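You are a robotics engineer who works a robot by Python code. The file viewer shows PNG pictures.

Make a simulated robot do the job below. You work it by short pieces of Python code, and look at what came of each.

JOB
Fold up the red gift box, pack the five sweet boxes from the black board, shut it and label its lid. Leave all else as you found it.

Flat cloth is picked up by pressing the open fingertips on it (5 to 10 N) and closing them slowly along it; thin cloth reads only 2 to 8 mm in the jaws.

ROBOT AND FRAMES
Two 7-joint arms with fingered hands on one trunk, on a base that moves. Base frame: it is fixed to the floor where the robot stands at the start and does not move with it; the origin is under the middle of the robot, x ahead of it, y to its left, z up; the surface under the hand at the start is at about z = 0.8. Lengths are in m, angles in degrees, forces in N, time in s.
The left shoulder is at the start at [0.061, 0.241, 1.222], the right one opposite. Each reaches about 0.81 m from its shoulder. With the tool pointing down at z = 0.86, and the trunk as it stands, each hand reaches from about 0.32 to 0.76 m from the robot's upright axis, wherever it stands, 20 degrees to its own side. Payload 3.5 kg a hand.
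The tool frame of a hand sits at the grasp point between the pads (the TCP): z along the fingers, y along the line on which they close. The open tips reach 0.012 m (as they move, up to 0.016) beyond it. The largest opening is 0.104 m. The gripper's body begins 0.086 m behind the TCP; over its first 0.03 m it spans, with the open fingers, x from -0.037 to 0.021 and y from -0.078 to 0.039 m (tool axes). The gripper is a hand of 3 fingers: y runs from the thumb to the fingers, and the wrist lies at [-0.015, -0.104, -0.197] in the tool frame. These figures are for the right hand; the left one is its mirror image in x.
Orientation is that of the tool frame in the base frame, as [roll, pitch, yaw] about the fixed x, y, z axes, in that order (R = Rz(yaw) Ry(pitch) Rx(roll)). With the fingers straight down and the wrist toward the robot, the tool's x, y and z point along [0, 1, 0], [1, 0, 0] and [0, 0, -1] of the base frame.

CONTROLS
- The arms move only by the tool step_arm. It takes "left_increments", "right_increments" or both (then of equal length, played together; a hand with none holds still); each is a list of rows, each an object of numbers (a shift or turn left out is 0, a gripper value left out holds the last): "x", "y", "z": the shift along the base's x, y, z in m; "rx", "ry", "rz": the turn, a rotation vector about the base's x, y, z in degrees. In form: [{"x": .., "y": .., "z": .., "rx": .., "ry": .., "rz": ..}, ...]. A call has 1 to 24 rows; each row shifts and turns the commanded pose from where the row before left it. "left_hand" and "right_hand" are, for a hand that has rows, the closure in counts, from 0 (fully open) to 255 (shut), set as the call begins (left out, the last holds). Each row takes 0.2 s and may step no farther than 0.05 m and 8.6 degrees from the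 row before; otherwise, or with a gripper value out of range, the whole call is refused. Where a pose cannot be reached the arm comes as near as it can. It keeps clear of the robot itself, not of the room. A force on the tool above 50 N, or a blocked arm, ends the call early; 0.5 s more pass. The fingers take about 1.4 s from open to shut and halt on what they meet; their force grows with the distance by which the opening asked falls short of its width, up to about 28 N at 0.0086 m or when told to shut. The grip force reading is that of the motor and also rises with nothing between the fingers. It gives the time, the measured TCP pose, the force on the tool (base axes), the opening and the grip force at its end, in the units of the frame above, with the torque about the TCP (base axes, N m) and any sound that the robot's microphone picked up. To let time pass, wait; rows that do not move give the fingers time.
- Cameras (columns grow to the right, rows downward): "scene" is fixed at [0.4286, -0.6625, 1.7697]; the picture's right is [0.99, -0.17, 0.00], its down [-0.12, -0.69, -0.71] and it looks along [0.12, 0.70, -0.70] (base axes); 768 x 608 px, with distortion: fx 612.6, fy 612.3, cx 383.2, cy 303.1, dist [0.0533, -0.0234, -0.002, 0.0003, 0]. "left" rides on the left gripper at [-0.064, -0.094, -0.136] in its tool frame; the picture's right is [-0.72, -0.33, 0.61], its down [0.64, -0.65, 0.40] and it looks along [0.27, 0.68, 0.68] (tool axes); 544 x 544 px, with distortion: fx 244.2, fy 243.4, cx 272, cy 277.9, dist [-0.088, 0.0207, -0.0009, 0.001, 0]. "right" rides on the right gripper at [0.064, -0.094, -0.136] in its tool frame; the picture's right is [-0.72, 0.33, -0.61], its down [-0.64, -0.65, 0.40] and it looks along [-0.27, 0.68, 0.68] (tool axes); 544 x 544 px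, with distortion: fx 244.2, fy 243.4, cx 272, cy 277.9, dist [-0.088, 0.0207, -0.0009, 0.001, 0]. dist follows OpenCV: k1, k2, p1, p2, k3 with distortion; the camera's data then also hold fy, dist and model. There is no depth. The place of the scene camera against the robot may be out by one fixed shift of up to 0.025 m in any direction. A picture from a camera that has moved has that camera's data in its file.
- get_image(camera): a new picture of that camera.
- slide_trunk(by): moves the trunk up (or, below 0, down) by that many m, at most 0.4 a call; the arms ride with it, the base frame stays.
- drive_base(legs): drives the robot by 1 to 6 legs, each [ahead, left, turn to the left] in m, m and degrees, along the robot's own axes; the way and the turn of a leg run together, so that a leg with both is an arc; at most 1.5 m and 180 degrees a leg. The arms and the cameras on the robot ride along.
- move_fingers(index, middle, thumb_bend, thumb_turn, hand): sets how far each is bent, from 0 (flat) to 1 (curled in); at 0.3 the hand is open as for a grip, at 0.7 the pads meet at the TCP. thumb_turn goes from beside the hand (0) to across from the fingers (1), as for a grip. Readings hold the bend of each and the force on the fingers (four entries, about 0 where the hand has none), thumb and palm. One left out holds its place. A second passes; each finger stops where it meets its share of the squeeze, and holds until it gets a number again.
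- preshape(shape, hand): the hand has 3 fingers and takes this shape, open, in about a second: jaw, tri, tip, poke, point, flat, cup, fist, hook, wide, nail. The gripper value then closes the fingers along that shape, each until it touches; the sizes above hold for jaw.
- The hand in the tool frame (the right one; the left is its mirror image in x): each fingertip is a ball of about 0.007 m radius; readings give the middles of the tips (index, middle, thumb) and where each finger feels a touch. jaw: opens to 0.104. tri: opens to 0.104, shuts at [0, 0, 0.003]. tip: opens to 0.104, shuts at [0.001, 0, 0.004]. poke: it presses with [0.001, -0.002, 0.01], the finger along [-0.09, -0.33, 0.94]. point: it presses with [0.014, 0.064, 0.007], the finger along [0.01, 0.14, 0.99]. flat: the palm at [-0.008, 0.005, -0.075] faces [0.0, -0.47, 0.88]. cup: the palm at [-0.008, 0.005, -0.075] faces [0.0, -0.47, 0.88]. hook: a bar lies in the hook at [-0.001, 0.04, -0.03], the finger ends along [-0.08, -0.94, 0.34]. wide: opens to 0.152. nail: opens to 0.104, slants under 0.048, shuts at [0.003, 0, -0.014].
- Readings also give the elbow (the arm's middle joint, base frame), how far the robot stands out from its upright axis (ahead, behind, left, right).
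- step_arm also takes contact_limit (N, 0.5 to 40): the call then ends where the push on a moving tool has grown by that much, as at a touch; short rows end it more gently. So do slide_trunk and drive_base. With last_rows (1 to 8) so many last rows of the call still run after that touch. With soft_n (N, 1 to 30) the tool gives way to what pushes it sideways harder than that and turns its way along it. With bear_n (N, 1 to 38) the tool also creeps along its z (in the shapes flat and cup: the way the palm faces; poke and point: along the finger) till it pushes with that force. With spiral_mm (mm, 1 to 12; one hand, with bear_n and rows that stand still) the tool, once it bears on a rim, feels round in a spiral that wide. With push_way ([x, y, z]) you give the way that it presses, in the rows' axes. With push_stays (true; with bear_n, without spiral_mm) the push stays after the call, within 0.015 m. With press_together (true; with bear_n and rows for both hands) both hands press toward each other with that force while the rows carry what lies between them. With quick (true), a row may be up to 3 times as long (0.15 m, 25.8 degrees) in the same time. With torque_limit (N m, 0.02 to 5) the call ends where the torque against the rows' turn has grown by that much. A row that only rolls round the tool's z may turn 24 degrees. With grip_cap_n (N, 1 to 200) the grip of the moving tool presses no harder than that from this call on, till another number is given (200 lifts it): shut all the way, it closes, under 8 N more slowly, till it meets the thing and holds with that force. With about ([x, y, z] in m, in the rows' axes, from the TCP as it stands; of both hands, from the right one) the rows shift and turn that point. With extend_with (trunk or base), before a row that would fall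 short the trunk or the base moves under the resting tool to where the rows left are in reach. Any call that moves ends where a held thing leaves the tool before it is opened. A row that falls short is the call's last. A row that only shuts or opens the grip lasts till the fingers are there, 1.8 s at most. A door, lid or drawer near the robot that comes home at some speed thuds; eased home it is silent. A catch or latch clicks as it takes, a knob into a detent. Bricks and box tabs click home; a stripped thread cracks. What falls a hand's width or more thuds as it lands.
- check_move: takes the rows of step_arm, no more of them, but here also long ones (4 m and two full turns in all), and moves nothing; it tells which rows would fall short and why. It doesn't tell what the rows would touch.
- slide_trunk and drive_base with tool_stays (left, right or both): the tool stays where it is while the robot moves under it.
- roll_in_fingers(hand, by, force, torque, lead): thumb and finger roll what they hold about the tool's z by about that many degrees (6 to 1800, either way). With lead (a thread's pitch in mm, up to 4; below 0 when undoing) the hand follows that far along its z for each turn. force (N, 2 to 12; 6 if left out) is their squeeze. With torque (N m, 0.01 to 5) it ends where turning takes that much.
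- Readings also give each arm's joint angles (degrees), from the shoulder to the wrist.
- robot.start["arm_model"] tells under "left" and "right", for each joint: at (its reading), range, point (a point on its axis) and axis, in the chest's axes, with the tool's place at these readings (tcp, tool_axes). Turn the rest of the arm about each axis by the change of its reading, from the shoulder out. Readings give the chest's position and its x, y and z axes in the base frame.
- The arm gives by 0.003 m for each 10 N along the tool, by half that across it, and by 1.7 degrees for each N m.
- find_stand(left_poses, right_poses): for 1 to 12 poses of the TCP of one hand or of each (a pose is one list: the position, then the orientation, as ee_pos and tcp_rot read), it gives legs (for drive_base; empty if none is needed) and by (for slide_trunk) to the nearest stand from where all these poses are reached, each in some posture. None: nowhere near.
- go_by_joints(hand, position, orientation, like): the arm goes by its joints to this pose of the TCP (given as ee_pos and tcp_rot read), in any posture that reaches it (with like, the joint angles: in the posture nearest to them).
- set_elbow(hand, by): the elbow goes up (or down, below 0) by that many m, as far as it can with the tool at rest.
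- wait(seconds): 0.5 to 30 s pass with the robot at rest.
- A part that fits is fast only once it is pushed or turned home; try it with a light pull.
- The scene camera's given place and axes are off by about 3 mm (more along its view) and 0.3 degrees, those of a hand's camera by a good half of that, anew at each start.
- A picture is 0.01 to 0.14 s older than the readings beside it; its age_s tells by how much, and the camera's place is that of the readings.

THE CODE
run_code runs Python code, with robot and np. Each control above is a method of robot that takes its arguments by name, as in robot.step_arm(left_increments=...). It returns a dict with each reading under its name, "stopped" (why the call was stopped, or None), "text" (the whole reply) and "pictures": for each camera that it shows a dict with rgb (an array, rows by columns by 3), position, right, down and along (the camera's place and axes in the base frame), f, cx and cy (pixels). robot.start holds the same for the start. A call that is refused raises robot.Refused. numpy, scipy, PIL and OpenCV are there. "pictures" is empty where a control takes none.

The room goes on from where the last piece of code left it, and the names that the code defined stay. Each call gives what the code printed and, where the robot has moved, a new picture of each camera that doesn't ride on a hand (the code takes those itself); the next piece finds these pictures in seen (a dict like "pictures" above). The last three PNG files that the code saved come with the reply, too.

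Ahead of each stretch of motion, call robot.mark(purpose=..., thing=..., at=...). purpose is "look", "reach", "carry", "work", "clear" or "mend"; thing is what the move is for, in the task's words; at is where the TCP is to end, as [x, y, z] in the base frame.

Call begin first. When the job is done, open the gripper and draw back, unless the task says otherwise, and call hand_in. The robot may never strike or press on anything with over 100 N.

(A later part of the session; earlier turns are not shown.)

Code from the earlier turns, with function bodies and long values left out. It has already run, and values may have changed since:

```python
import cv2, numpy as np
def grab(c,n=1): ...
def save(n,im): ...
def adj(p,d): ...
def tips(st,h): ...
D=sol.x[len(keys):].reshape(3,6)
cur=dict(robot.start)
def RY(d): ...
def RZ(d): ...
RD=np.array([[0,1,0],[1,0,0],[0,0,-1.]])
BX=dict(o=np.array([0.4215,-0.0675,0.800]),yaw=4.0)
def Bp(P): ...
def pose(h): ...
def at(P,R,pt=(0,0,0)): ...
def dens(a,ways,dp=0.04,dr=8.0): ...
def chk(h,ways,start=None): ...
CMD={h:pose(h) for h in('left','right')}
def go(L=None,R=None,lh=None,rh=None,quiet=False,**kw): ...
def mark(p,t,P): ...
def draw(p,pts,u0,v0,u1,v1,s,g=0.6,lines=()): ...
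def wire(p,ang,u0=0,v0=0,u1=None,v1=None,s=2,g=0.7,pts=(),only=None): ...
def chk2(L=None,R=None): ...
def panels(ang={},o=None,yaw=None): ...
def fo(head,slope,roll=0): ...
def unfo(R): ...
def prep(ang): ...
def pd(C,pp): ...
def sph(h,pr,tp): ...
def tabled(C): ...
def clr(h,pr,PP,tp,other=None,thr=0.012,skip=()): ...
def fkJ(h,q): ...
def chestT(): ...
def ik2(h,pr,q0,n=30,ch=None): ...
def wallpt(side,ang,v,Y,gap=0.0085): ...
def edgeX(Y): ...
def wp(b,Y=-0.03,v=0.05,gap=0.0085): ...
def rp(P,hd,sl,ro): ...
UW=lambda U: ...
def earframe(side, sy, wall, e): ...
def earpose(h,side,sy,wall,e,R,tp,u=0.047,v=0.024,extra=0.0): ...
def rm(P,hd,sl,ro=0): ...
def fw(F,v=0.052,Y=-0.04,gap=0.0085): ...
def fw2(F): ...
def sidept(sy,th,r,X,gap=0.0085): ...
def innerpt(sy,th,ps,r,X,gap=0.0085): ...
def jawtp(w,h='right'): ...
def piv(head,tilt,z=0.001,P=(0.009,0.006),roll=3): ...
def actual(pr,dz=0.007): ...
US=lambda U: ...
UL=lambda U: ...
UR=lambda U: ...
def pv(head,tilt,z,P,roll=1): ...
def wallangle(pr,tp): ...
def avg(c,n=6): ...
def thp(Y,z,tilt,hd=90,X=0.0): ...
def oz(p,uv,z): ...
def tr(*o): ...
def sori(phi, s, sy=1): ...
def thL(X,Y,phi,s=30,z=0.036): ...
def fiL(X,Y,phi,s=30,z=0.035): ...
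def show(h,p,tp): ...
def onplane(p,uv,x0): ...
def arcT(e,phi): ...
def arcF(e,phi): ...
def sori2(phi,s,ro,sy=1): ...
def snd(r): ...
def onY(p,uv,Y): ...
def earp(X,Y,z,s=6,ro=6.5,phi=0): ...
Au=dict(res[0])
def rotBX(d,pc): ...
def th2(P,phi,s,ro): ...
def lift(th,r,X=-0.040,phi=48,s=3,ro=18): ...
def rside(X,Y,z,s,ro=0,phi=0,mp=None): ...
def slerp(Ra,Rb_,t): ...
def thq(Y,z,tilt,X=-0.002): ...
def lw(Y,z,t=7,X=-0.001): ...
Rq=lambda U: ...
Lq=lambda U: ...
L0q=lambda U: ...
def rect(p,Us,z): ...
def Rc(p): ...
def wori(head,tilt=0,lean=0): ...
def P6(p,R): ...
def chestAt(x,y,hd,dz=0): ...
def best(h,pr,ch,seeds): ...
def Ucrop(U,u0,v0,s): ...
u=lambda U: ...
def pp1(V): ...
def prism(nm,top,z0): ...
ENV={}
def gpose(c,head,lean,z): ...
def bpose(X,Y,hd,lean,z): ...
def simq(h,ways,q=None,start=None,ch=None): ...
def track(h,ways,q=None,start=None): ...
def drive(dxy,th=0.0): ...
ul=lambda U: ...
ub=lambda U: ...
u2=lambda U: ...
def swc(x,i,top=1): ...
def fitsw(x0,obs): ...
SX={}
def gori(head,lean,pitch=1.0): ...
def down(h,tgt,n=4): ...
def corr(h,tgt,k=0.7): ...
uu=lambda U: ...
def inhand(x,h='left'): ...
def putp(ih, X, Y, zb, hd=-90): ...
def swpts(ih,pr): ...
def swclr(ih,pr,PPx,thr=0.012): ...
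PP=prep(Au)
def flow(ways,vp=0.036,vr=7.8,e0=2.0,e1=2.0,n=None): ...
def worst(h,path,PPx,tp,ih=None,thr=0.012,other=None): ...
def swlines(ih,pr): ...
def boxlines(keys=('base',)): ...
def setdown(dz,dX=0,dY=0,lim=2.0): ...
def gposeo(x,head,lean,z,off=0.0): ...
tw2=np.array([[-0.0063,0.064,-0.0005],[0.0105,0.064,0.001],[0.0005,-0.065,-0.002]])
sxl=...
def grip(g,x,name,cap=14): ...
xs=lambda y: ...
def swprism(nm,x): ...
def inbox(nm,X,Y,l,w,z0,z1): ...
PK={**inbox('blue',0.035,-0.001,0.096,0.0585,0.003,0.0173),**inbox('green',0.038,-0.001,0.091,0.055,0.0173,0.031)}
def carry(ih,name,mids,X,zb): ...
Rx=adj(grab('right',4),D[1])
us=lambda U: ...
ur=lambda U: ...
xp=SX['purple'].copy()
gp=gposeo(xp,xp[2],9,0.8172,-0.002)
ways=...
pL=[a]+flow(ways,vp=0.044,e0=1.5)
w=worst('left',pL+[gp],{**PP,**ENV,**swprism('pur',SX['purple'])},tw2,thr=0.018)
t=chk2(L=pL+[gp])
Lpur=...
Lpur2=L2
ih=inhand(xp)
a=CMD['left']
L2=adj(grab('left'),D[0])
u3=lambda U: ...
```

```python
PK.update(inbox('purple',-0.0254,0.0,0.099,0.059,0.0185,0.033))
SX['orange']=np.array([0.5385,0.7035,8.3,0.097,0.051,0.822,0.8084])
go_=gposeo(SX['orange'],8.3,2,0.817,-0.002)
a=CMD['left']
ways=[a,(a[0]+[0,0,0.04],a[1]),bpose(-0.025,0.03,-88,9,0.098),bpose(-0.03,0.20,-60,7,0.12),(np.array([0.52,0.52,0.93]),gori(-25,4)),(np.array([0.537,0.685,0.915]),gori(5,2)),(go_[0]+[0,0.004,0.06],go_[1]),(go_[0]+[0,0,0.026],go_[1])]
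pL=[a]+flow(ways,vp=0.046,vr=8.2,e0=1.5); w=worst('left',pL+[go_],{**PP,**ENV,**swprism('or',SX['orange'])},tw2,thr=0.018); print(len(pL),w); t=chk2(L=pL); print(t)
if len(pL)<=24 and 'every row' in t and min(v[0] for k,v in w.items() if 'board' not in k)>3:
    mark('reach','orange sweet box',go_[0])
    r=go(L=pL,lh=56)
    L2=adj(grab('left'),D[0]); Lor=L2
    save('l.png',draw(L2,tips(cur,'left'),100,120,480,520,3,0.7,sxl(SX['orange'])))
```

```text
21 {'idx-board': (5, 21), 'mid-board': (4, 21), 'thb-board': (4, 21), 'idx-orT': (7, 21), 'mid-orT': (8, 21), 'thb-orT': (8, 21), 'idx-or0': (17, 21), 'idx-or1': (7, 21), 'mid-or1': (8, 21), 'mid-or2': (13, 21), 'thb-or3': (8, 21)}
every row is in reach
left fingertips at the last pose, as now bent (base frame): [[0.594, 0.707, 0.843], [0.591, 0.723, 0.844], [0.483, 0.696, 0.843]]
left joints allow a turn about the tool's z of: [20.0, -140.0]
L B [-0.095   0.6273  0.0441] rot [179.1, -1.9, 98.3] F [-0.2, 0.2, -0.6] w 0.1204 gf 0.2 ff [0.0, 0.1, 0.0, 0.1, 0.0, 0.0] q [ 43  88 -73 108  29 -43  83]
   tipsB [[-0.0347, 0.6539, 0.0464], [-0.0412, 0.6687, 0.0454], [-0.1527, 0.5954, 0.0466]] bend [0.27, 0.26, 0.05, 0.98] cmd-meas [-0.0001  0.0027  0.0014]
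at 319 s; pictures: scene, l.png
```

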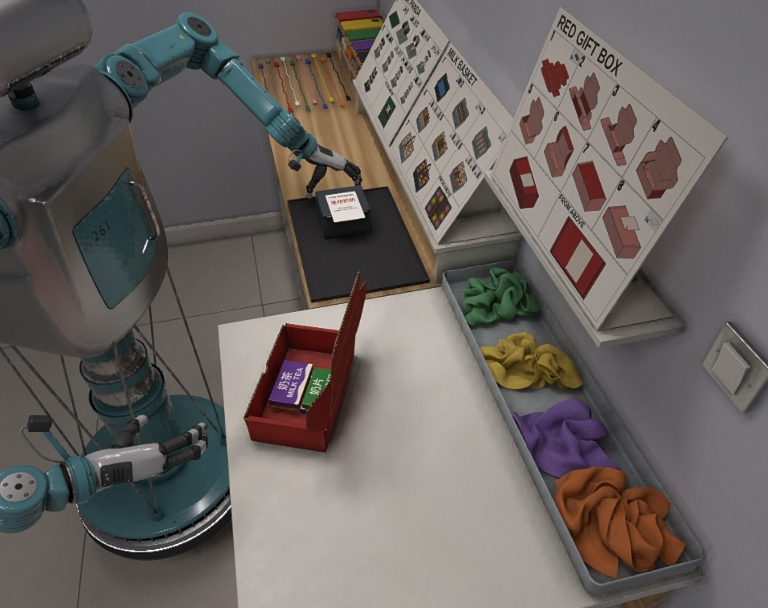

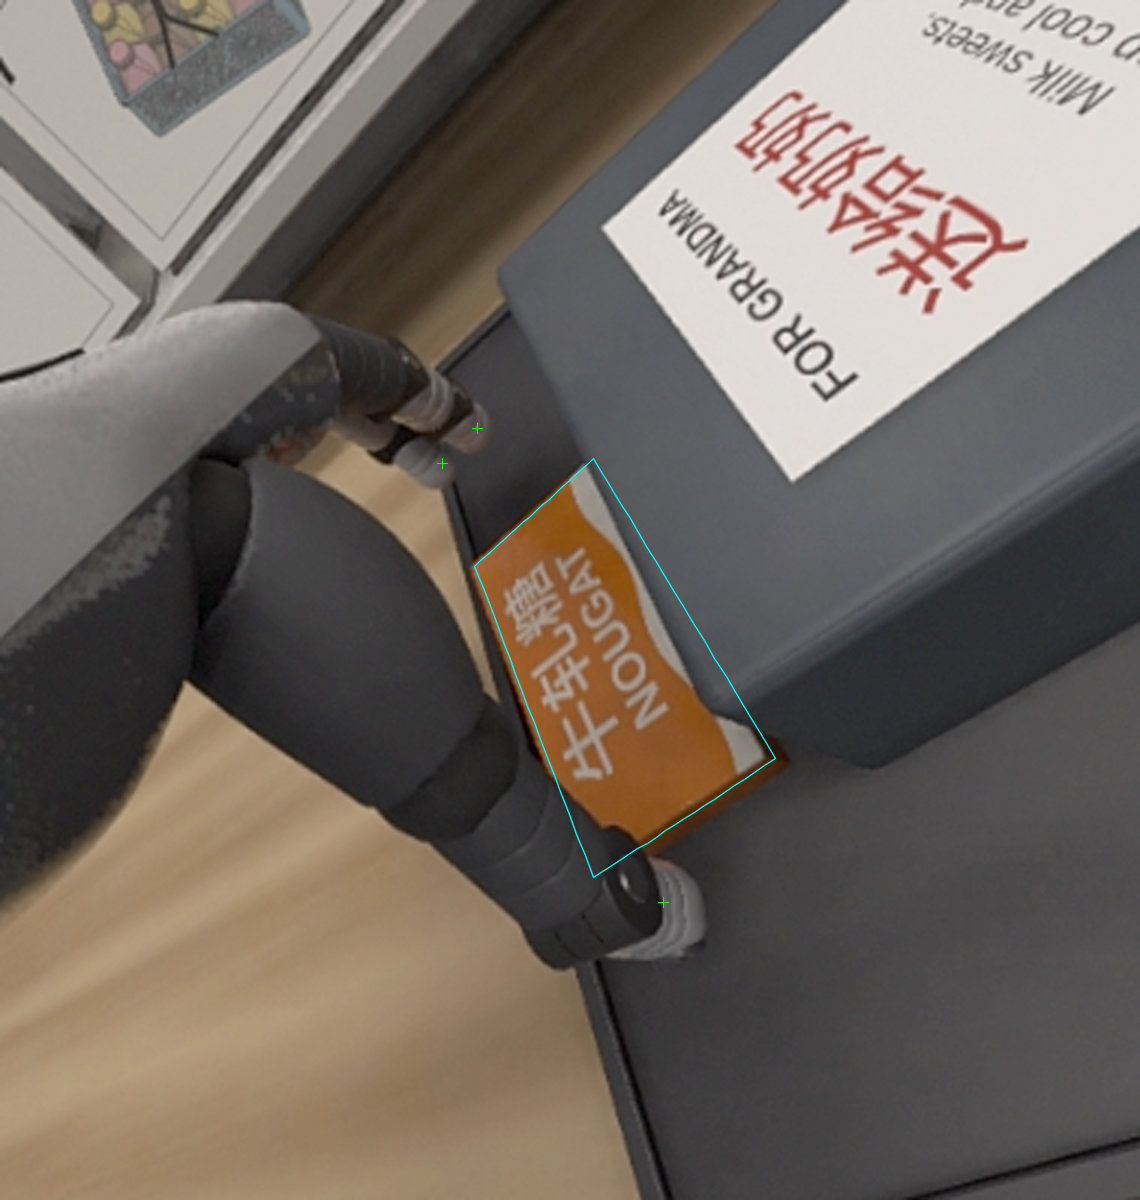

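```python
xo=SX['orange'].copy(); xo[3]=0.095; xo[1]+=0.001
ih=grip(go_,xo,'orange sweet box')
if ih:
    a=CMD['left']; ok=carry(ih,'orange sweet box',[(a[0]+[0,0.004,0.045],a[1]),(a[0]+[-0.003,-0.012,0.095],RZ(-3)@a[1]),(np.array([0.52,0.54,0.93]),gori(-22,2)),putp(ih,-0.025,0.22,0.105,-50),putp(ih,-0.014,0.05,0.092,-84),putp(ih,-0.008,0,0.06)],-0.008,0.033)
L2=adj(grab('left'),D[0])
save('l.png',draw(L2,[],100,120,480,520,3,0.7,(swlines(ih,pose('left')) if ih else [])+boxlines()))
```

```text
err [ 0.0011 -0.0001  0.001 ] F [0.4, -0.5, 0.3] None
left joints allow a turn about the tool's z of: [20.0, -150.0]
L B [-0.0952  0.6301  0.0209] rot [179.2, -1.9, 98.3] F [-0.8, -0.4, 0.8] w 0.0953 gf 12.3 ff [0.0, 0.6, 0.1, 0.0, 1.7, 0.0] q [ 42  86 -74 105  25 -41  85]
   tipsB [[-0.0426, 0.6524, 0.0192], [-0.054, 0.6647, 0.0187], [-0.1457, 0.6022, 0.0182]] bend [0.32, 0.35, 0.11, 0.97] cmd-meas [-0.0009  0.0019 -0.0005]
[None, [0.011, 0.0458, 0.0044], [0.0, -0.0486, -0.0038]]
22 {'thb-board': (10, 0), 'sweet-board': (7, 0), 'idx-purpleT': (11, 21), 'mid-purpleT': (9, 21), 'thb-purpleT': (9, 21), 'idx-purple0': (11, 21), 'mid-purple0': (9, 21), 'mid-purple1': (9, 21), 'thb-purple2': (9, 21), 'sweet-greenT': (6, 21), 'sweet-green0': (6, 21), 'sweet-green2': (6, 21), 'sweet-green3': (8, 21), 'sweet-purpleT': (4, 21), 'sweet-purple0': (4, 21), 'sweet-purple1': (4, 21), 'sweet-purple2': (4, 21)}
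every row is in reach
left fingertips at the last pose, as now bent (base frame): [[0.375, 0.033, 0.849], [0.392, 0.029, 0.85], [0.421, 0.137, 0.85]]
left joints allow a turn about the tool's z of: [30.0, -120.0]
L B [-0.0086 -0.0019  0.0539] rot [179.1, -2.2, -20.3] F [-0.3, -0.4, -0.4] w 0.0936 gf 14.4 ff [7.7, 4.8, 0.0, 0.1, 12.3, 0.1] q [ 68   0 -78  60  82 -53 -41]
   tipsB [[-0.0145, -0.0537, 0.0504], [0.0012, -0.0536, 0.0502], [-0.0097, 0.0529, 0.0497]] bend [0.35, 0.36, 0.33, 0.98] cmd-meas [ 0.0006  0.0008 -0.0022]
bottom centre [-0.0083 -0.001   0.0402]
STOP: stopped in row 2 (left hand): the force on the tool changed by as much as was asked; the commanded pose now lies on the row's line, as far along as the tool got
left joints allow a turn about the tool's z of: [20.0, -120.0] | stopped in row 2 (left hand): the force on the tool changed by as much as was asked; the commanded pose now lies on the row's line, as far along as the tool got
L B [-0.0077  0.0003  0.0477] rot [179.2, -2.2, -20.2] F [0.0, 0.0, -0.9] w 0.0936 gf 14.1 ff [7.5, 4.8, 0.0, 0.0, 12.1, 0.0] q [ 68   0 -78  60  82 -53 -42]
   tipsB [[-0.0133, -0.0504, 0.043], [0.0036, -0.0507, 0.0439], [-0.009, 0.055, 0.0438]] bend [0.36, 0.36, 0.33, 0.98] cmd-meas [0. 0. 0.]
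bottom centre [-0.0074  0.0013  0.034 ]
at 328 s; pictures: scene, l.png
```

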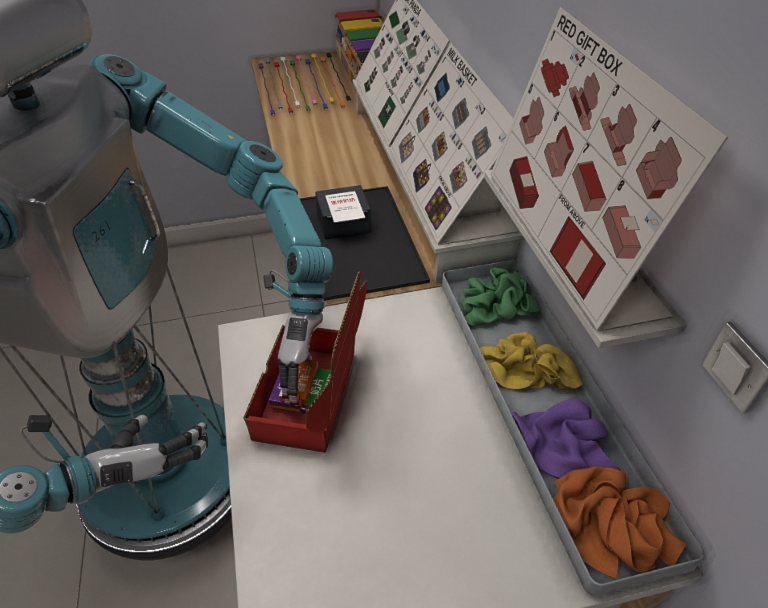

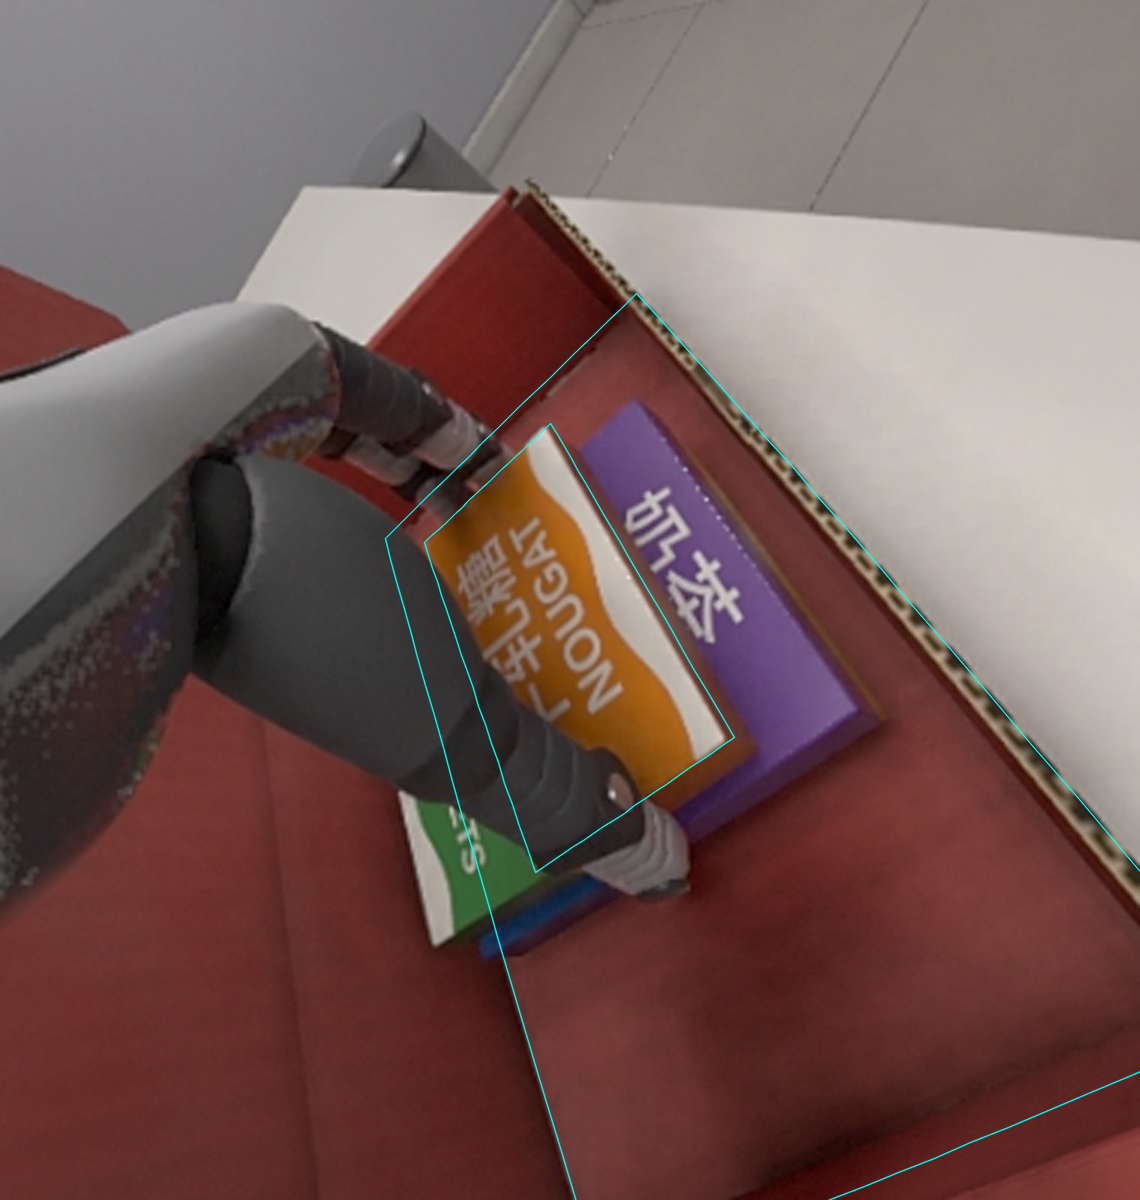

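```python
PK.update(inbox('orange',-0.0074,0.0013,0.095,0.051,0.033,0.047))
HG=np.array([0.0707+0.064*np.cos(np.radians(87)),0,0.064*np.sin(np.radians(87))+0.0012])
def d2(a): return np.array([np.cos(np.radians(a)),0,np.sin(np.radians(a))])
# be = lid angle above the closed position (0 shut, 96 now)
def lidpt(be,rho,w=0,Y=0): return HG+rho*d2(180-be)+w*d2(270-be)+[0,Y,0]
def tuckpt(be,f,t,n=0,Y=0): return lidpt(be,0.135,0,Y)+t*d2(180-be+f)+n*d2(90-be+f)   # n>0 outside
def angs(be,f,dL,dR): return {**Au,'B':87,'lid':180-be-87,'tuck':f,'dL':dL,'dR':dR}
def fori(pitch,yaw=0): return RZ(BX['yaw']+yaw)@RY(-pitch)@RD     # pitch>0: fingers point to the back
print((RZ(-BX['yaw'])@fori(30)[:,2]).round(2),lidpt(96,0.135),Bp(panels(Au)['lid'][1]))
PIN=np.array([0.0,0.0,0.003])
def tk(be,f,pitch,t=0.044,Y=0.01): return at(tuckpt(be,f,t,0,Y),fori(pitch),PIN)
def flappt(be,d,sy,w=0.038,rho=0.095): return lidpt(be,rho,w*np.sin(np.radians(d)),sy*(0.1076+w*np.cos(np.radians(d))))
def fp(be,d,sy,phi,s=5,w=0.038,rho=0.095): return at(flappt(be,d,sy,w,rho),sori(phi,s,sy),[0.002*sy,0,0.003])
a=CMD['left']
sL=[(a[0]+[0,0,0.06],a[1]),at([-0.02,0.01,0.22],fori(15,-40)),at([0.07,0.01,0.28],fori(28)),tk(96,0,28),tk(97,50,52),tk(97,105,75),tk(97,65,65),at([-0.02,0.06,0.23],fori(65,-10)),at([0.03,0.21,0.18],sori2(45,15,25,1)),fp(96,-5,1,30),fp(96,50,1,52),fp(96,98,1,68),fp(42,98,1,68),at([-0.07,0.14,0.10],sori(60,5,1)),at([-0.02,0.18,0.06],sori(10,20,1)),at([0.028,0.12,0.035],sori(-25,30,1))]
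sR=[at([0.03,-0.19,0.16],sori(45,8,-1)),fp(96,30,-1,50),fp(96,98,-1,68),fp(42,98,-1,68),at([-0.08,-0.14,0.11],sori(62,5,-1)),at([-0.08,-0.10,0.19],sori2(75,50,50,-1)),at([-0.03,0.03,0.15],fori(0)),at([-0.04,0.03,0.10],fori(27)),at([-0.05,0.03,0.08],fori(10))]
print('L'); simq('left',sL); print(chk('left',sL,CMD['left']))
print('R'); simq('right',sR); print(chk('right',sR,CMD['right']))
```

```text
[ 0.5  -0.   -0.87] [0.08816084 0.         0.19937275] [0.08816084 0.1076     0.19937275]
L
[-0.007 -0.001  0.107] q [ 73.   2. -77.  67.  83. -58. -35.] err 0.0 elbowB [-0.16  0.34  0.31]
[-0.02  0.01  0.22] q [ 73.  12. -73. 107.  32. -71.  49.] err 0.0 elbowB [-0.16  0.39  0.31]
[0.07 0.01 0.28] q [ 78.  -6. -74.  87.   5. -94.  74.] err 0.0 elbowB [-0.16  0.29  0.34]
[0.091 0.01  0.246] q [ 76.  -6. -76.  81.   3. -88.  75.] err 0.0003 elbowB [-0.16  0.29  0.32]
[0.058 0.01  0.233] q [ 70.  -4. -92.  89. -25. -93.  91.] err 0.0 elbowB [-0.17  0.3   0.29]
[0.044 0.01  0.194] q [  63.   -8. -108.   72.  -50.  -97.  109.] err 0.0 elbowB [-0.2   0.28  0.25]
[0.05  0.01  0.224] q [  67.   -5. -100.   84.  -40.  -95.   99.] err 0.0 elbowB [-0.18  0.3   0.27]
[-0.02  0.06  0.23] q [  69.   11. -107.  112.  -45.  -99.   97.] err 0.0 elbowB [-0.18  0.38  0.27]
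[0.03 0.21 0.18] q [ 57.  44. -94. 114. -50. -66. 170.] err 0.0 elbowB [-0.26  0.54  0.27]
[0.086 0.148 0.161] q [ 35.  28. -57.  95. -43. -28. 170.] err 0.0 elbowB [-0.29  0.47  0.19]
[0.053 0.134 0.165] q [ 27.  15. -57. 101. -54. -59. 164.] err 0.0 elbowB [-0.32  0.4   0.15]
[0.044 0.103 0.166] q [ 26.  -2. -58.  89. -67. -76. 165.] err 0.0 elbowB [-0.33  0.32  0.14]
[-0.024  0.103  0.103] q [  7.  -3. -53.  89. -85. -68. 170.] err 0.0184 elbowB [-0.46  0.27  0.13]
[-0.07  0.14  0.1 ] q [ -8.   3. -45. 104. -90. -51. 170.] err 0.0049 elbowB [-0.49  0.34  0.12]
[-0.02  0.18  0.06] q [ 26.  42. -58.  99. -32.  -7. 152.] err 0.0 elbowB [-0.35  0.53  0.2 ]
[0.028 0.12  0.035] q [ 58.  23. -81.  55. -33.  36. 151.] err 0.0 elbowB [-0.21  0.44  0.25]
left hand would fall short: row 13 (row 13: joint 7 at its end (1 is at the shoulder); short by 0.01 m and 0.0 degrees; another posture of the arm reaches the last pose; with extend_with the robot looks for a place from which the rows are in reach)
left fingertips at the last pose, as now bent (base frame): [[0.506, 0.142, 0.838], [0.512, 0.148, 0.823], [0.435, 0.221, 0.834]]
R
[ 0.03 -0.19  0.16] q [ -6.  42.  -7. 111. -23. -13. 147.] err 0.0 elbowB [-0.45 -0.33  0.2 ]
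[ 0.063 -0.142  0.164] q [  3.  29. -12. 109. -29. -21. 144.] err 0.0 elbowB [-0.42 -0.27  0.15]
[ 0.044 -0.103  0.166] q [ -1.   3. -12. 114. -56. -34. 141.] err 0.0 elbowB [-0.45 -0.14  0.12]
[-0.024 -0.103  0.103] q [-16.  -4.  -7. 112. -85. -21. 167.] err 0.0001 elbowB [-0.52 -0.11  0.13]
[-0.08 -0.14  0.11] q [-28.  -2.   3. 121. -82.  -6. 170.] err 0.0003 elbowB [-0.58 -0.13  0.16]
[-0.08 -0.1   0.19] q [ -6.  24. -24. 142. -35. -67.  72.] err 0.0343 elbowB [-0.46 -0.24  0.14]
[-0.03  0.03  0.15] q [  32.    4.  -33.  119.   -3. -108.   33.] err 0.0306 elbowB [-0.28 -0.14  0.16]
[-0.04  0.03  0.1 ] q [ 13.  16. -46. 124. -32. -74.  50.] err 0.0 elbowB [-0.38 -0.2   0.13]
[-0.05  0.03  0.08] q [ 18.  12. -41. 122. -15. -88.  42.] err 0.0 elbowB [-0.35 -0.18  0.13]
right hand would fall short: row 6, 7 (row 6: joint 4 at its end (1 is at the shoulder); short by 0.027 m and 19.0 degrees; another posture of the arm reaches the last pose; with extend_with the robot looks for a place from which the rows are in reach)
right fingertips at the last pose, as now bent (base frame): [[0.42, 0.115, 0.885], [0.414, 0.099, 0.885], [0.326, 0.144, 0.869]]
at 328 s; pictures: scene
```

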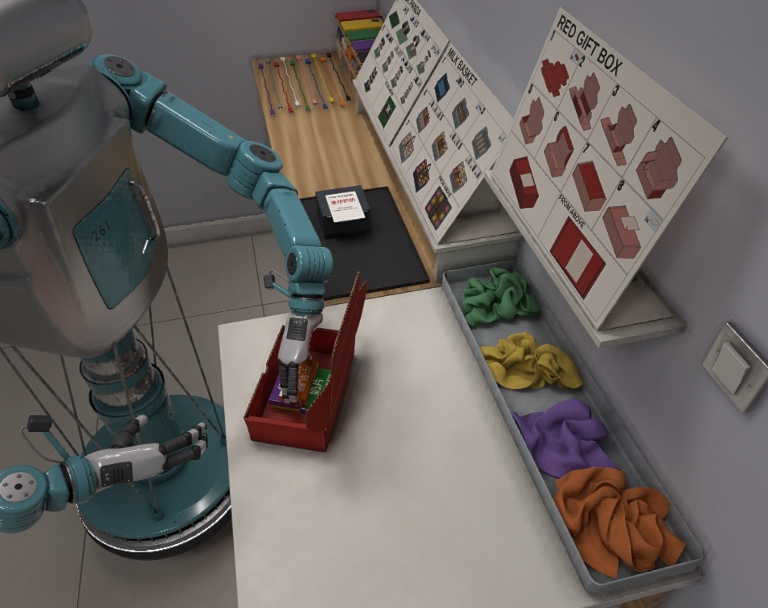

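```python
def sor(phi,s,ro,sy): return sori2(phi,s,ro,sy) if ro else sori(phi,s,sy)
def fp(be,d,sy,phi,s=10,ro=12,w=0.038,rho=0.095): return at(flappt(be,d,sy,w,rho),sor(phi,s,ro,sy),[0.002*sy,0,0.003])
def trackq(h,ways,q,start):
    out=[];a=start
    for w in ways:
        em=0
        for p in dens(a,[w],0.02,5): q,e,el,wr=ik2(h,p,q,20); em=max(em,e)
        out.append((q.copy(),em)); a=w
    return out
qT=trackq('left',sL[:8],np.array(cur['left_joint angles']),CMD['left'])[-1][0]
P42=prep(angs(42,56,98,98))
for s,ro,ph in((5,0,62),(10,12,62),(10,20,62),(15,15,62),(15,25,62),(10,20,68),(5,15,62)):
    o=trackq('left',[at([0.03,0.21,0.18],sori2(45,15,30,1)),fp(96,-5,1,30,s,ro),fp(96,98,1,ph,s,ro),fp(42,98,1,ph,s,ro)],qT,sL[7])
    o2=trackq('right',[fp(96,30,-1,50,s,ro),fp(96,98,-1,ph,s,ro),fp(42,98,-1,ph,s,ro)],np.array(cur['right_joint angles']),CMD['right'])
    print(s,ro,ph,'L',[(q[[1,4,5,6]].round().astype(int).tolist(),round(e,3)) for q,e in o[1:]],'R',[(q[[1,4,5,6]].round().astype(int).tolist(),round(e,3)) for q,e in o2])
    c=clr('left',fp(42,98,1,ph,s,ro),P42,jawtp(0.002,'left'),thr=0.02); print('     ',{k:v for k,v in c.items() if 'dL' not in k})
```

```text
5 0 62 L [([28, -43, -28, 170], np.float64(0.0)), ([3, -64, -70, 164], np.float64(0.0)), ([-5, -90, -53, 170], np.float64(0.003))] R [([29, -30, -21, 144], np.float64(0.0)), ([11, -47, -32, 141], np.float64(0.0)), ([-3, -74, -12, 158], np.float64(0.0))]
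      {'mid-oL': 15, 'mid-sL': 15, 'mid-iL': 15, 'thbP-tuck': 19}
10 12 62 L [([30, -52, -28, 170], np.float64(0.0)), ([6, -63, -73, 155], np.float64(0.0)), ([8, -73, -77, 165], np.float64(0.0))] R [([29, -36, -17, 138], np.float64(0.0)), ([12, -52, -29, 133], np.float64(0.0)), ([-4, -94, -8, 164], np.float64(0.0))]
      {'idx-lid': 20, 'mid-oL': 17, 'mid-sL': 17, 'mid-iL': 17, 'thbP-tuck': 20}
10 20 62 L [([25, -68, -19, 170], np.float64(0.0)), ([3, -75, -61, 150], np.float64(0.0)), ([6, -86, -66, 161], np.float64(0.0))] R [([23, -41, -7, 131], np.float64(0.0)), ([3, -56, -15, 124], np.float64(0.0)), ([-21, -66, 16, 120], np.float64(0.0))]
      {'idx-lid': 19, 'mid-oL': 19, 'mid-sL': 18, 'mid-iL': 19}
15 15 62 L [([34, -46, -35, 170], np.float64(0.0)), ([10, -51, -83, 154], np.float64(0.0)), ([11, -60, -87, 161], np.float64(0.0))] R [([36, -35, -23, 138], np.float64(0.0)), ([22, -48, -40, 133], np.float64(0.0)), ([16, -73, -30, 152], np.float64(0.0))]
      {'idx-lid': 19, 'mid-oL': 18, 'mid-sL': 18, 'mid-iL': 18, 'thbP-tuck': 16}
15 25 62 L [([32, -63, -27, 170], np.float64(0.0)), ([10, -63, -72, 145], np.float64(0.0)), ([11, -73, -77, 154], np.float64(0.0))] R [([29, -42, -11, 131], np.float64(0.0)), ([14, -55, -25, 125], np.float64(0.0)), ([-19, -78, 14, 127], np.float64(0.0))]
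      {'idx-lid': 19, 'mid-oL': 20, 'mid-sL': 19, 'mid-iL': 20}
10 20 68 L [([25, -68, -19, 170], np.float64(0.0)), ([-2, -79, -67, 150], np.float64(0.0)), ([1, -88, -72, 161], np.float64(0.0))] R [([23, -41, -7, 131], np.float64(0.0)), ([-7, -65, -15, 124], np.float64(0.0)), ([-21, -28, 11, 80], np.float64(0.0))]
      {'idx-lid': 20, 'mid-oL': 19, 'mid-sL': 18, 'mid-iL': 19}
5 15 62 L [([15, -75, -8, 170], np.float64(0.0)), ([-5, -88, -51, 158], np.float64(0.0)), ([4, -90, -66, 170], np.float64(0.002))] R [([18, -38, -4, 131], np.float64(0.0)), ([-6, -53, -7, 122], np.float64(0.0)), ([-21, -54, 17, 115], np.float64(0.0))]
      {'idx-lid': 20, 'mid-oL': 18, 'mid-sL': 18, 'mid-iL': 18}
at 328 s; pictures: none, as the robot has not moved
```

```python
def fp(be,d,sy,phi,s=14,ro=12,w=0.038,rho=0.095): return at(flappt(be,d,sy,w,rho),sor(phi,s,ro,sy),[0.002*sy,0,0.003])
PP=prep(Au); a=CMD['left']
T0=tk(97,1,28)
wl=[a,(a[0]+[0,0,0.045],a[1]),at([-0.025,0.005,0.19],fori(12,-52)),at([-0.002,0.01,0.255],fori(26,-10)),at([0.05,0.01,0.262],fori(28)),T0]
pL=[a]+flow(wl,vp=0.04,vr=8.0,e0=1.5)
Rpre=fp(96,29,-1,50,w=0.09)
pR=flow([CMD['right'],Rpre],n=len(pL)-6)
tw3=np.array([[-0.006,0.061,0.002],[0.0105,0.061,0.003],[0.0005,-0.062,0.0]])
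print(len(pL),worst('left',pL,{**PP,**PK},tw3,thr=0.02),worst('right',pR,PP,jawtp(0.06),thr=0.02)); t=chk2(L=pL,R=pR); print(t)
print(min(np.min(np.linalg.norm(sph('left',l,tw3)[1][:,None]-sph('right',r_,jawtp(0.06))[1][None],axis=2)) for l,r_ in zip(pL,pR+[pR[-1]]*6)))
```

```text
18 {'mid-greenT': (14, 0), 'thb-greenT': (20, 0), 'mid-green0': (14, 0), 'thb-green2': (20, 0), 'mid-green3': (14, 0), 'thb-green3': (20, 0), 'idx-purpleT': (10, 0), 'mid-purpleT': (10, 0), 'thb-purpleT': (9, 0), 'idx-purple0': (10, 0), 'mid-purple0': (10, 0), 'idx-purple1': (17, 0), 'mid-purple1': (10, 0), 'thb-purple1': (12, 0), 'thb-purple2': (9, 0), 'idx-orangeT': (6, 0), 'mid-orangeT': (8, 0), 'thb-orangeT': (4, 0), 'idx-orange0': (6, 0), 'mid-orange0': (8, 0), 'mid-orange1': (13, 0), 'thb-orange1': (19, 0), 'thb-orange2': (4, 0), 'idx-orange3': (16, 0), 'thb-orange3': (19, 0)} {}
every row is in reach
left fingertips at the last pose, as now bent (base frame): [[0.541, 0.035, 1.065], [0.547, 0.051, 1.065], [0.455, 0.075, 1.017]]
right fingertips at the last pose, as now bent (base frame): [[0.402, -0.15, 0.982], [0.399, -0.155, 0.966], [0.362, -0.062, 0.957]]
0.13938424084708664
at 328 s; pictures: scene
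```

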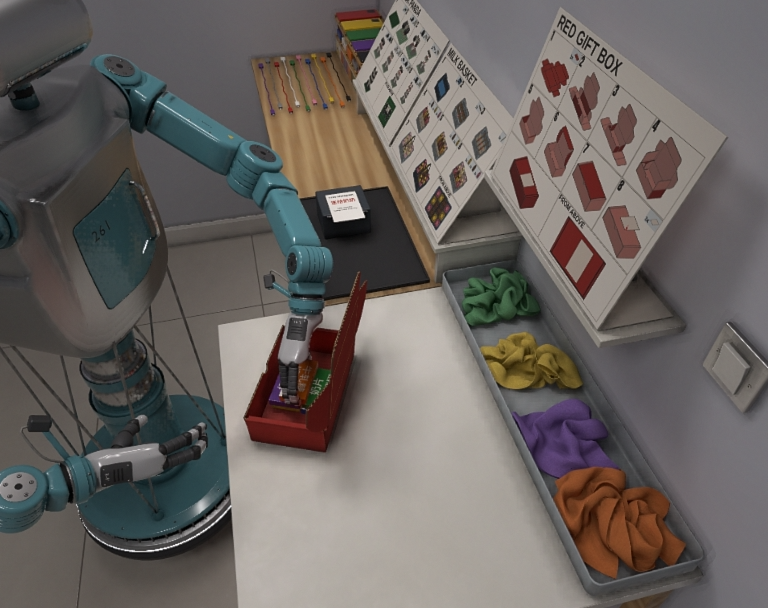

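```python
T0=tk(94.5,3,28); wl[-1]=T0
pL=[a]+flow(wl,vp=0.04,vr=8.0,e0=1.5); print(worst('left',pL[4:],PP,tw3,thr=0.02))
mark('reach','tuck of the lid',T0[0])
r=go(L=pL,R=pR,lh=72,rh=120)
Sx=adj(grab('scene',3),D[2]); Lx=adj(grab('left'),D[0]); Rx=adj(grab('right',2),D[1])
save('s.png',wire(Sx,Au,220,200,420,470,4)); save('l.png',wire(Lx,Au,pts=tips(cur,'left'))); save('r.png',wire(Rx,Au))
```

```text
{}
left joints allow a turn about the tool's z of: [130.0, -40.0] | right joints allow a turn about the tool's z of: [150.0, -320.0]
L B [0.0849 0.0086 0.2443] rot [152.0, -0.2, 69.4] F [0.9, -1.0, 1.0] w 0.1066 gf 0.0 ff [0.0, 0.0, 0.0, 0.0, 0.0, 0.1] q [ 84  -4 -86  83  12 -88  85]
   tipsB [[0.1369, 0.0036, 0.2686], [0.14, 0.0194, 0.2701], [0.0301, 0.0087, 0.2157]] bend [0.31, 0.29, 0.35, 0.97] cmd-meas [0.     0.0015 0.002 ]
R B [ 0.0388 -0.1858  0.1665] rot [141.0, -71.9, 60.3] F [0.4, -0.3, 0.6] w 0.055 gf 0.0 ff [0.0, 0.0, 0.1, 0.0, 0.0, 0.0] q [ -4  41  -8 113 -31 -19 141]
   tipsB [[0.0653, -0.206, 0.1785], [0.0646, -0.2114, 0.1618], [0.0168, -0.1585, 0.1587]] bend [0.48, 0.49, 0.49, 1.0] cmd-meas [-0.0009 -0.0015  0.0003]
at 332 s; pictures: scene, s.png, l.png, r.png
```

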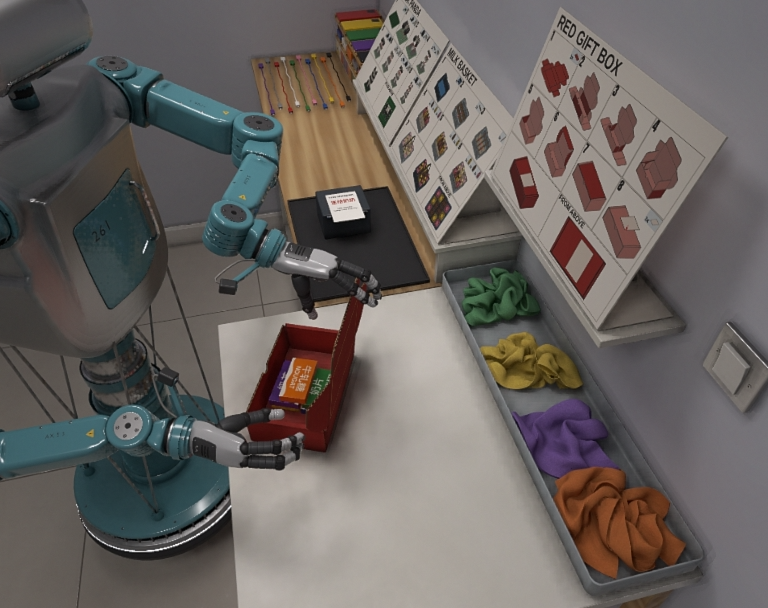

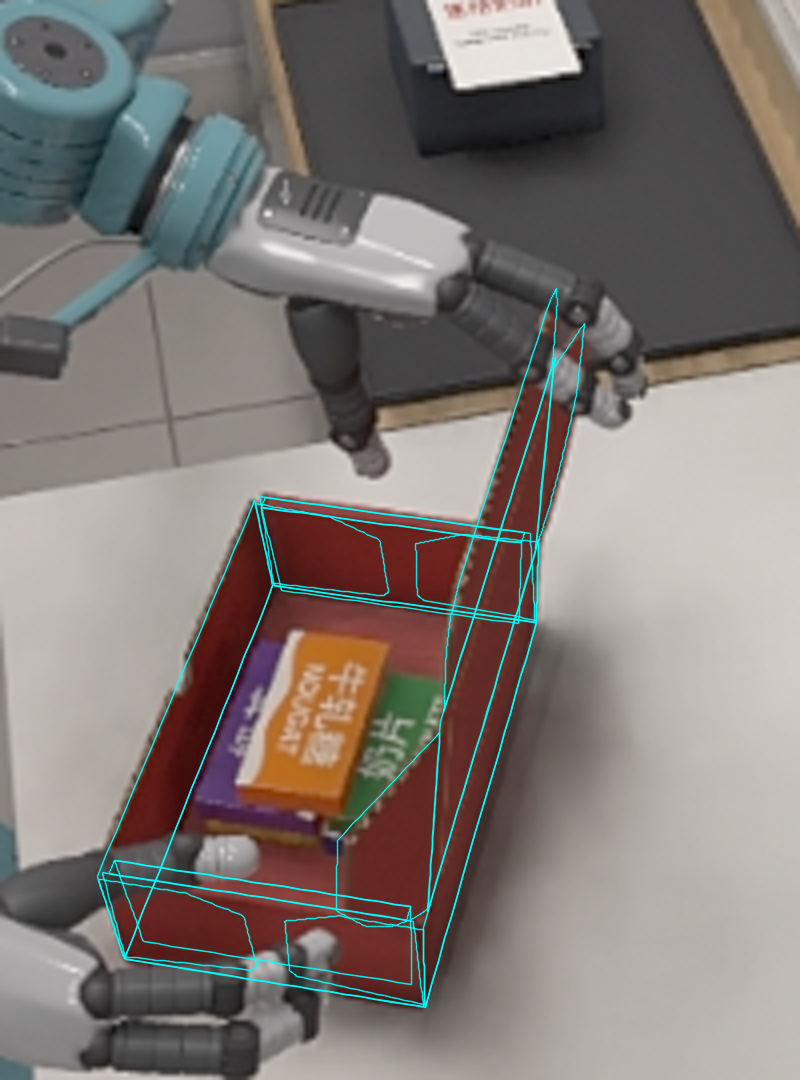

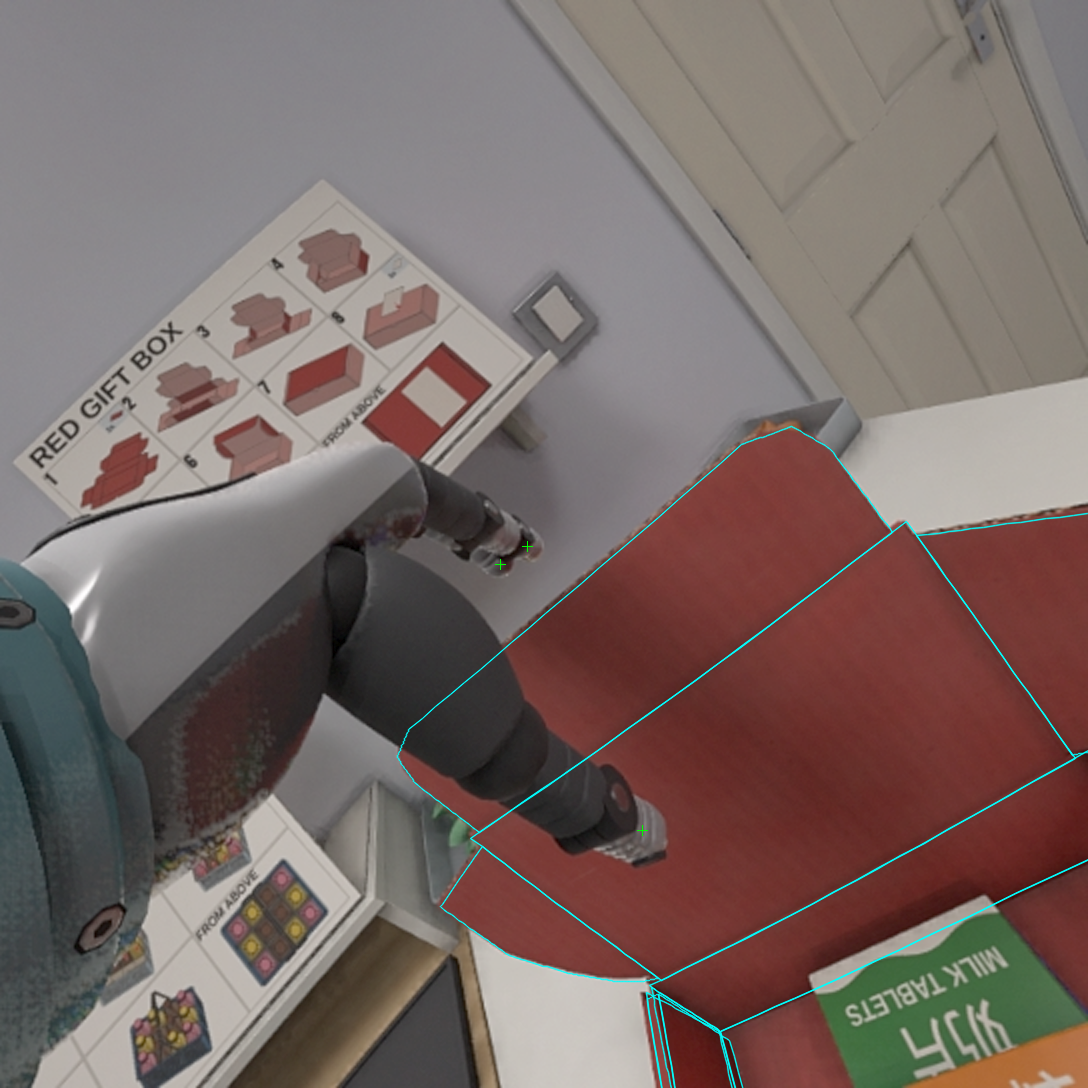

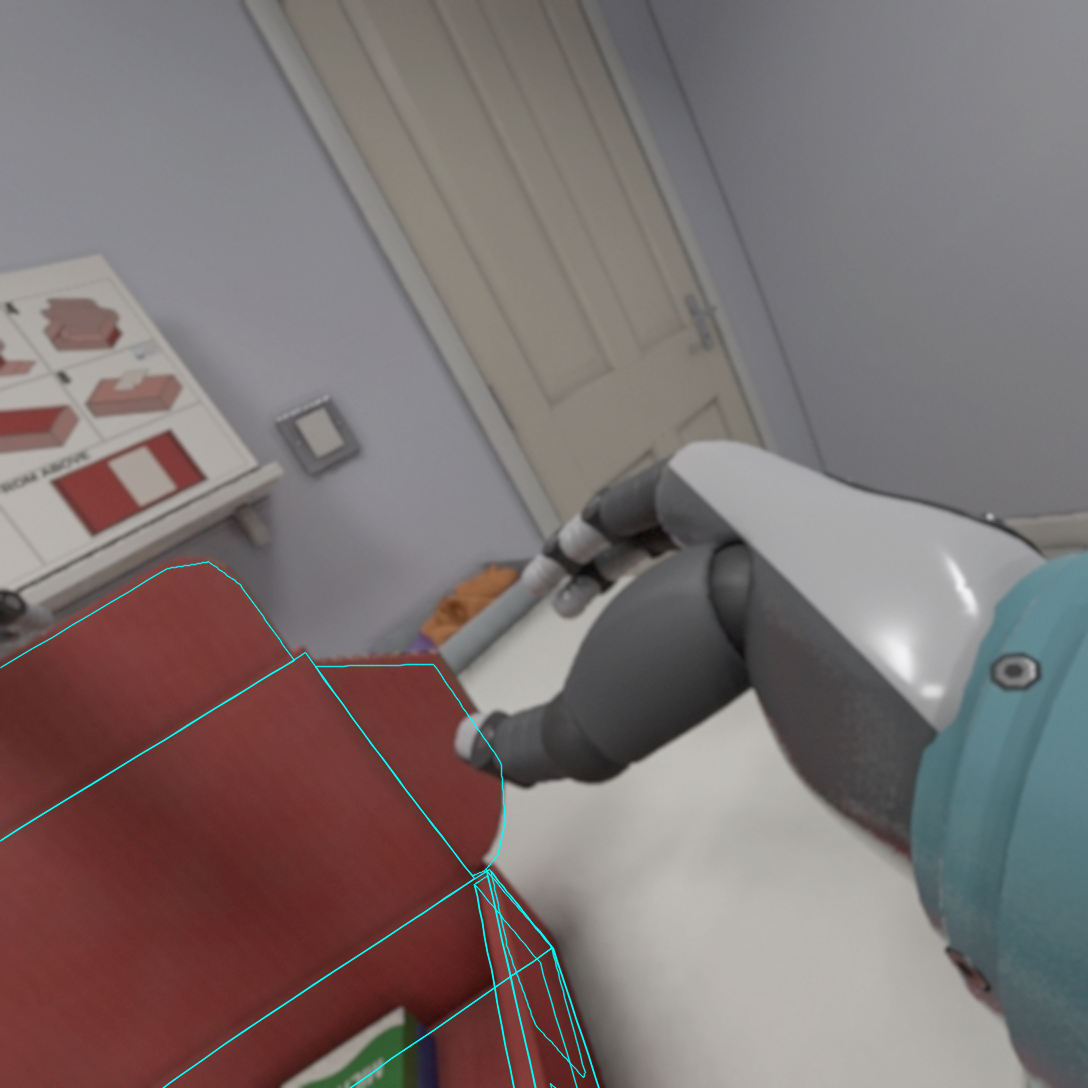

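```python
mark('work','tuck of the lid',tk(96,98,72)[0])
r=go(L=[CMD['left']],lh=255,grip_cap_n=22); print(cur.get('left_touch'),cur['left_wrist_torque'])
Sx=adj(grab('scene',3),D[2]); Rx=adj(grab('right',2),D[1]); Lx=adj(grab('left'),D[0])
save('s.png',wire(Sx,Au,220,200,420,470,4)); save('l.png',wire(Lx,Au,pts=tips(cur,'left'))); save('r.png',wire(Rx,Au,0,220,330,544,3))
```

```text
left joints allow a turn about the tool's z of: [130.0, -40.0]
L B [0.0844 0.0087 0.2439] rot [152.1, 0.0, 69.0] F [0.5, 1.0, 0.5] w 0.027 gf 22.0 ff [0.1, 9.2, 0.0, 0.0, 9.3, 0.0] q [ 84  -4 -86  84  12 -87  85]
   tipsB [[0.1159, 0.0026, 0.2529], [0.0898, 0.0217, 0.2426], [0.0807, 0.0079, 0.2425]] bend [0.48, 0.71, 0.78, 1.0] cmd-meas [0.0004 0.0013 0.0024]
[None, [0.0108, 0.0003, 0.0026], [0.0029, -0.0023, 0.0058]] [0.02, 0.02, -0.08]
at 337 s; pictures: scene, s.png, l.png, r.png
```

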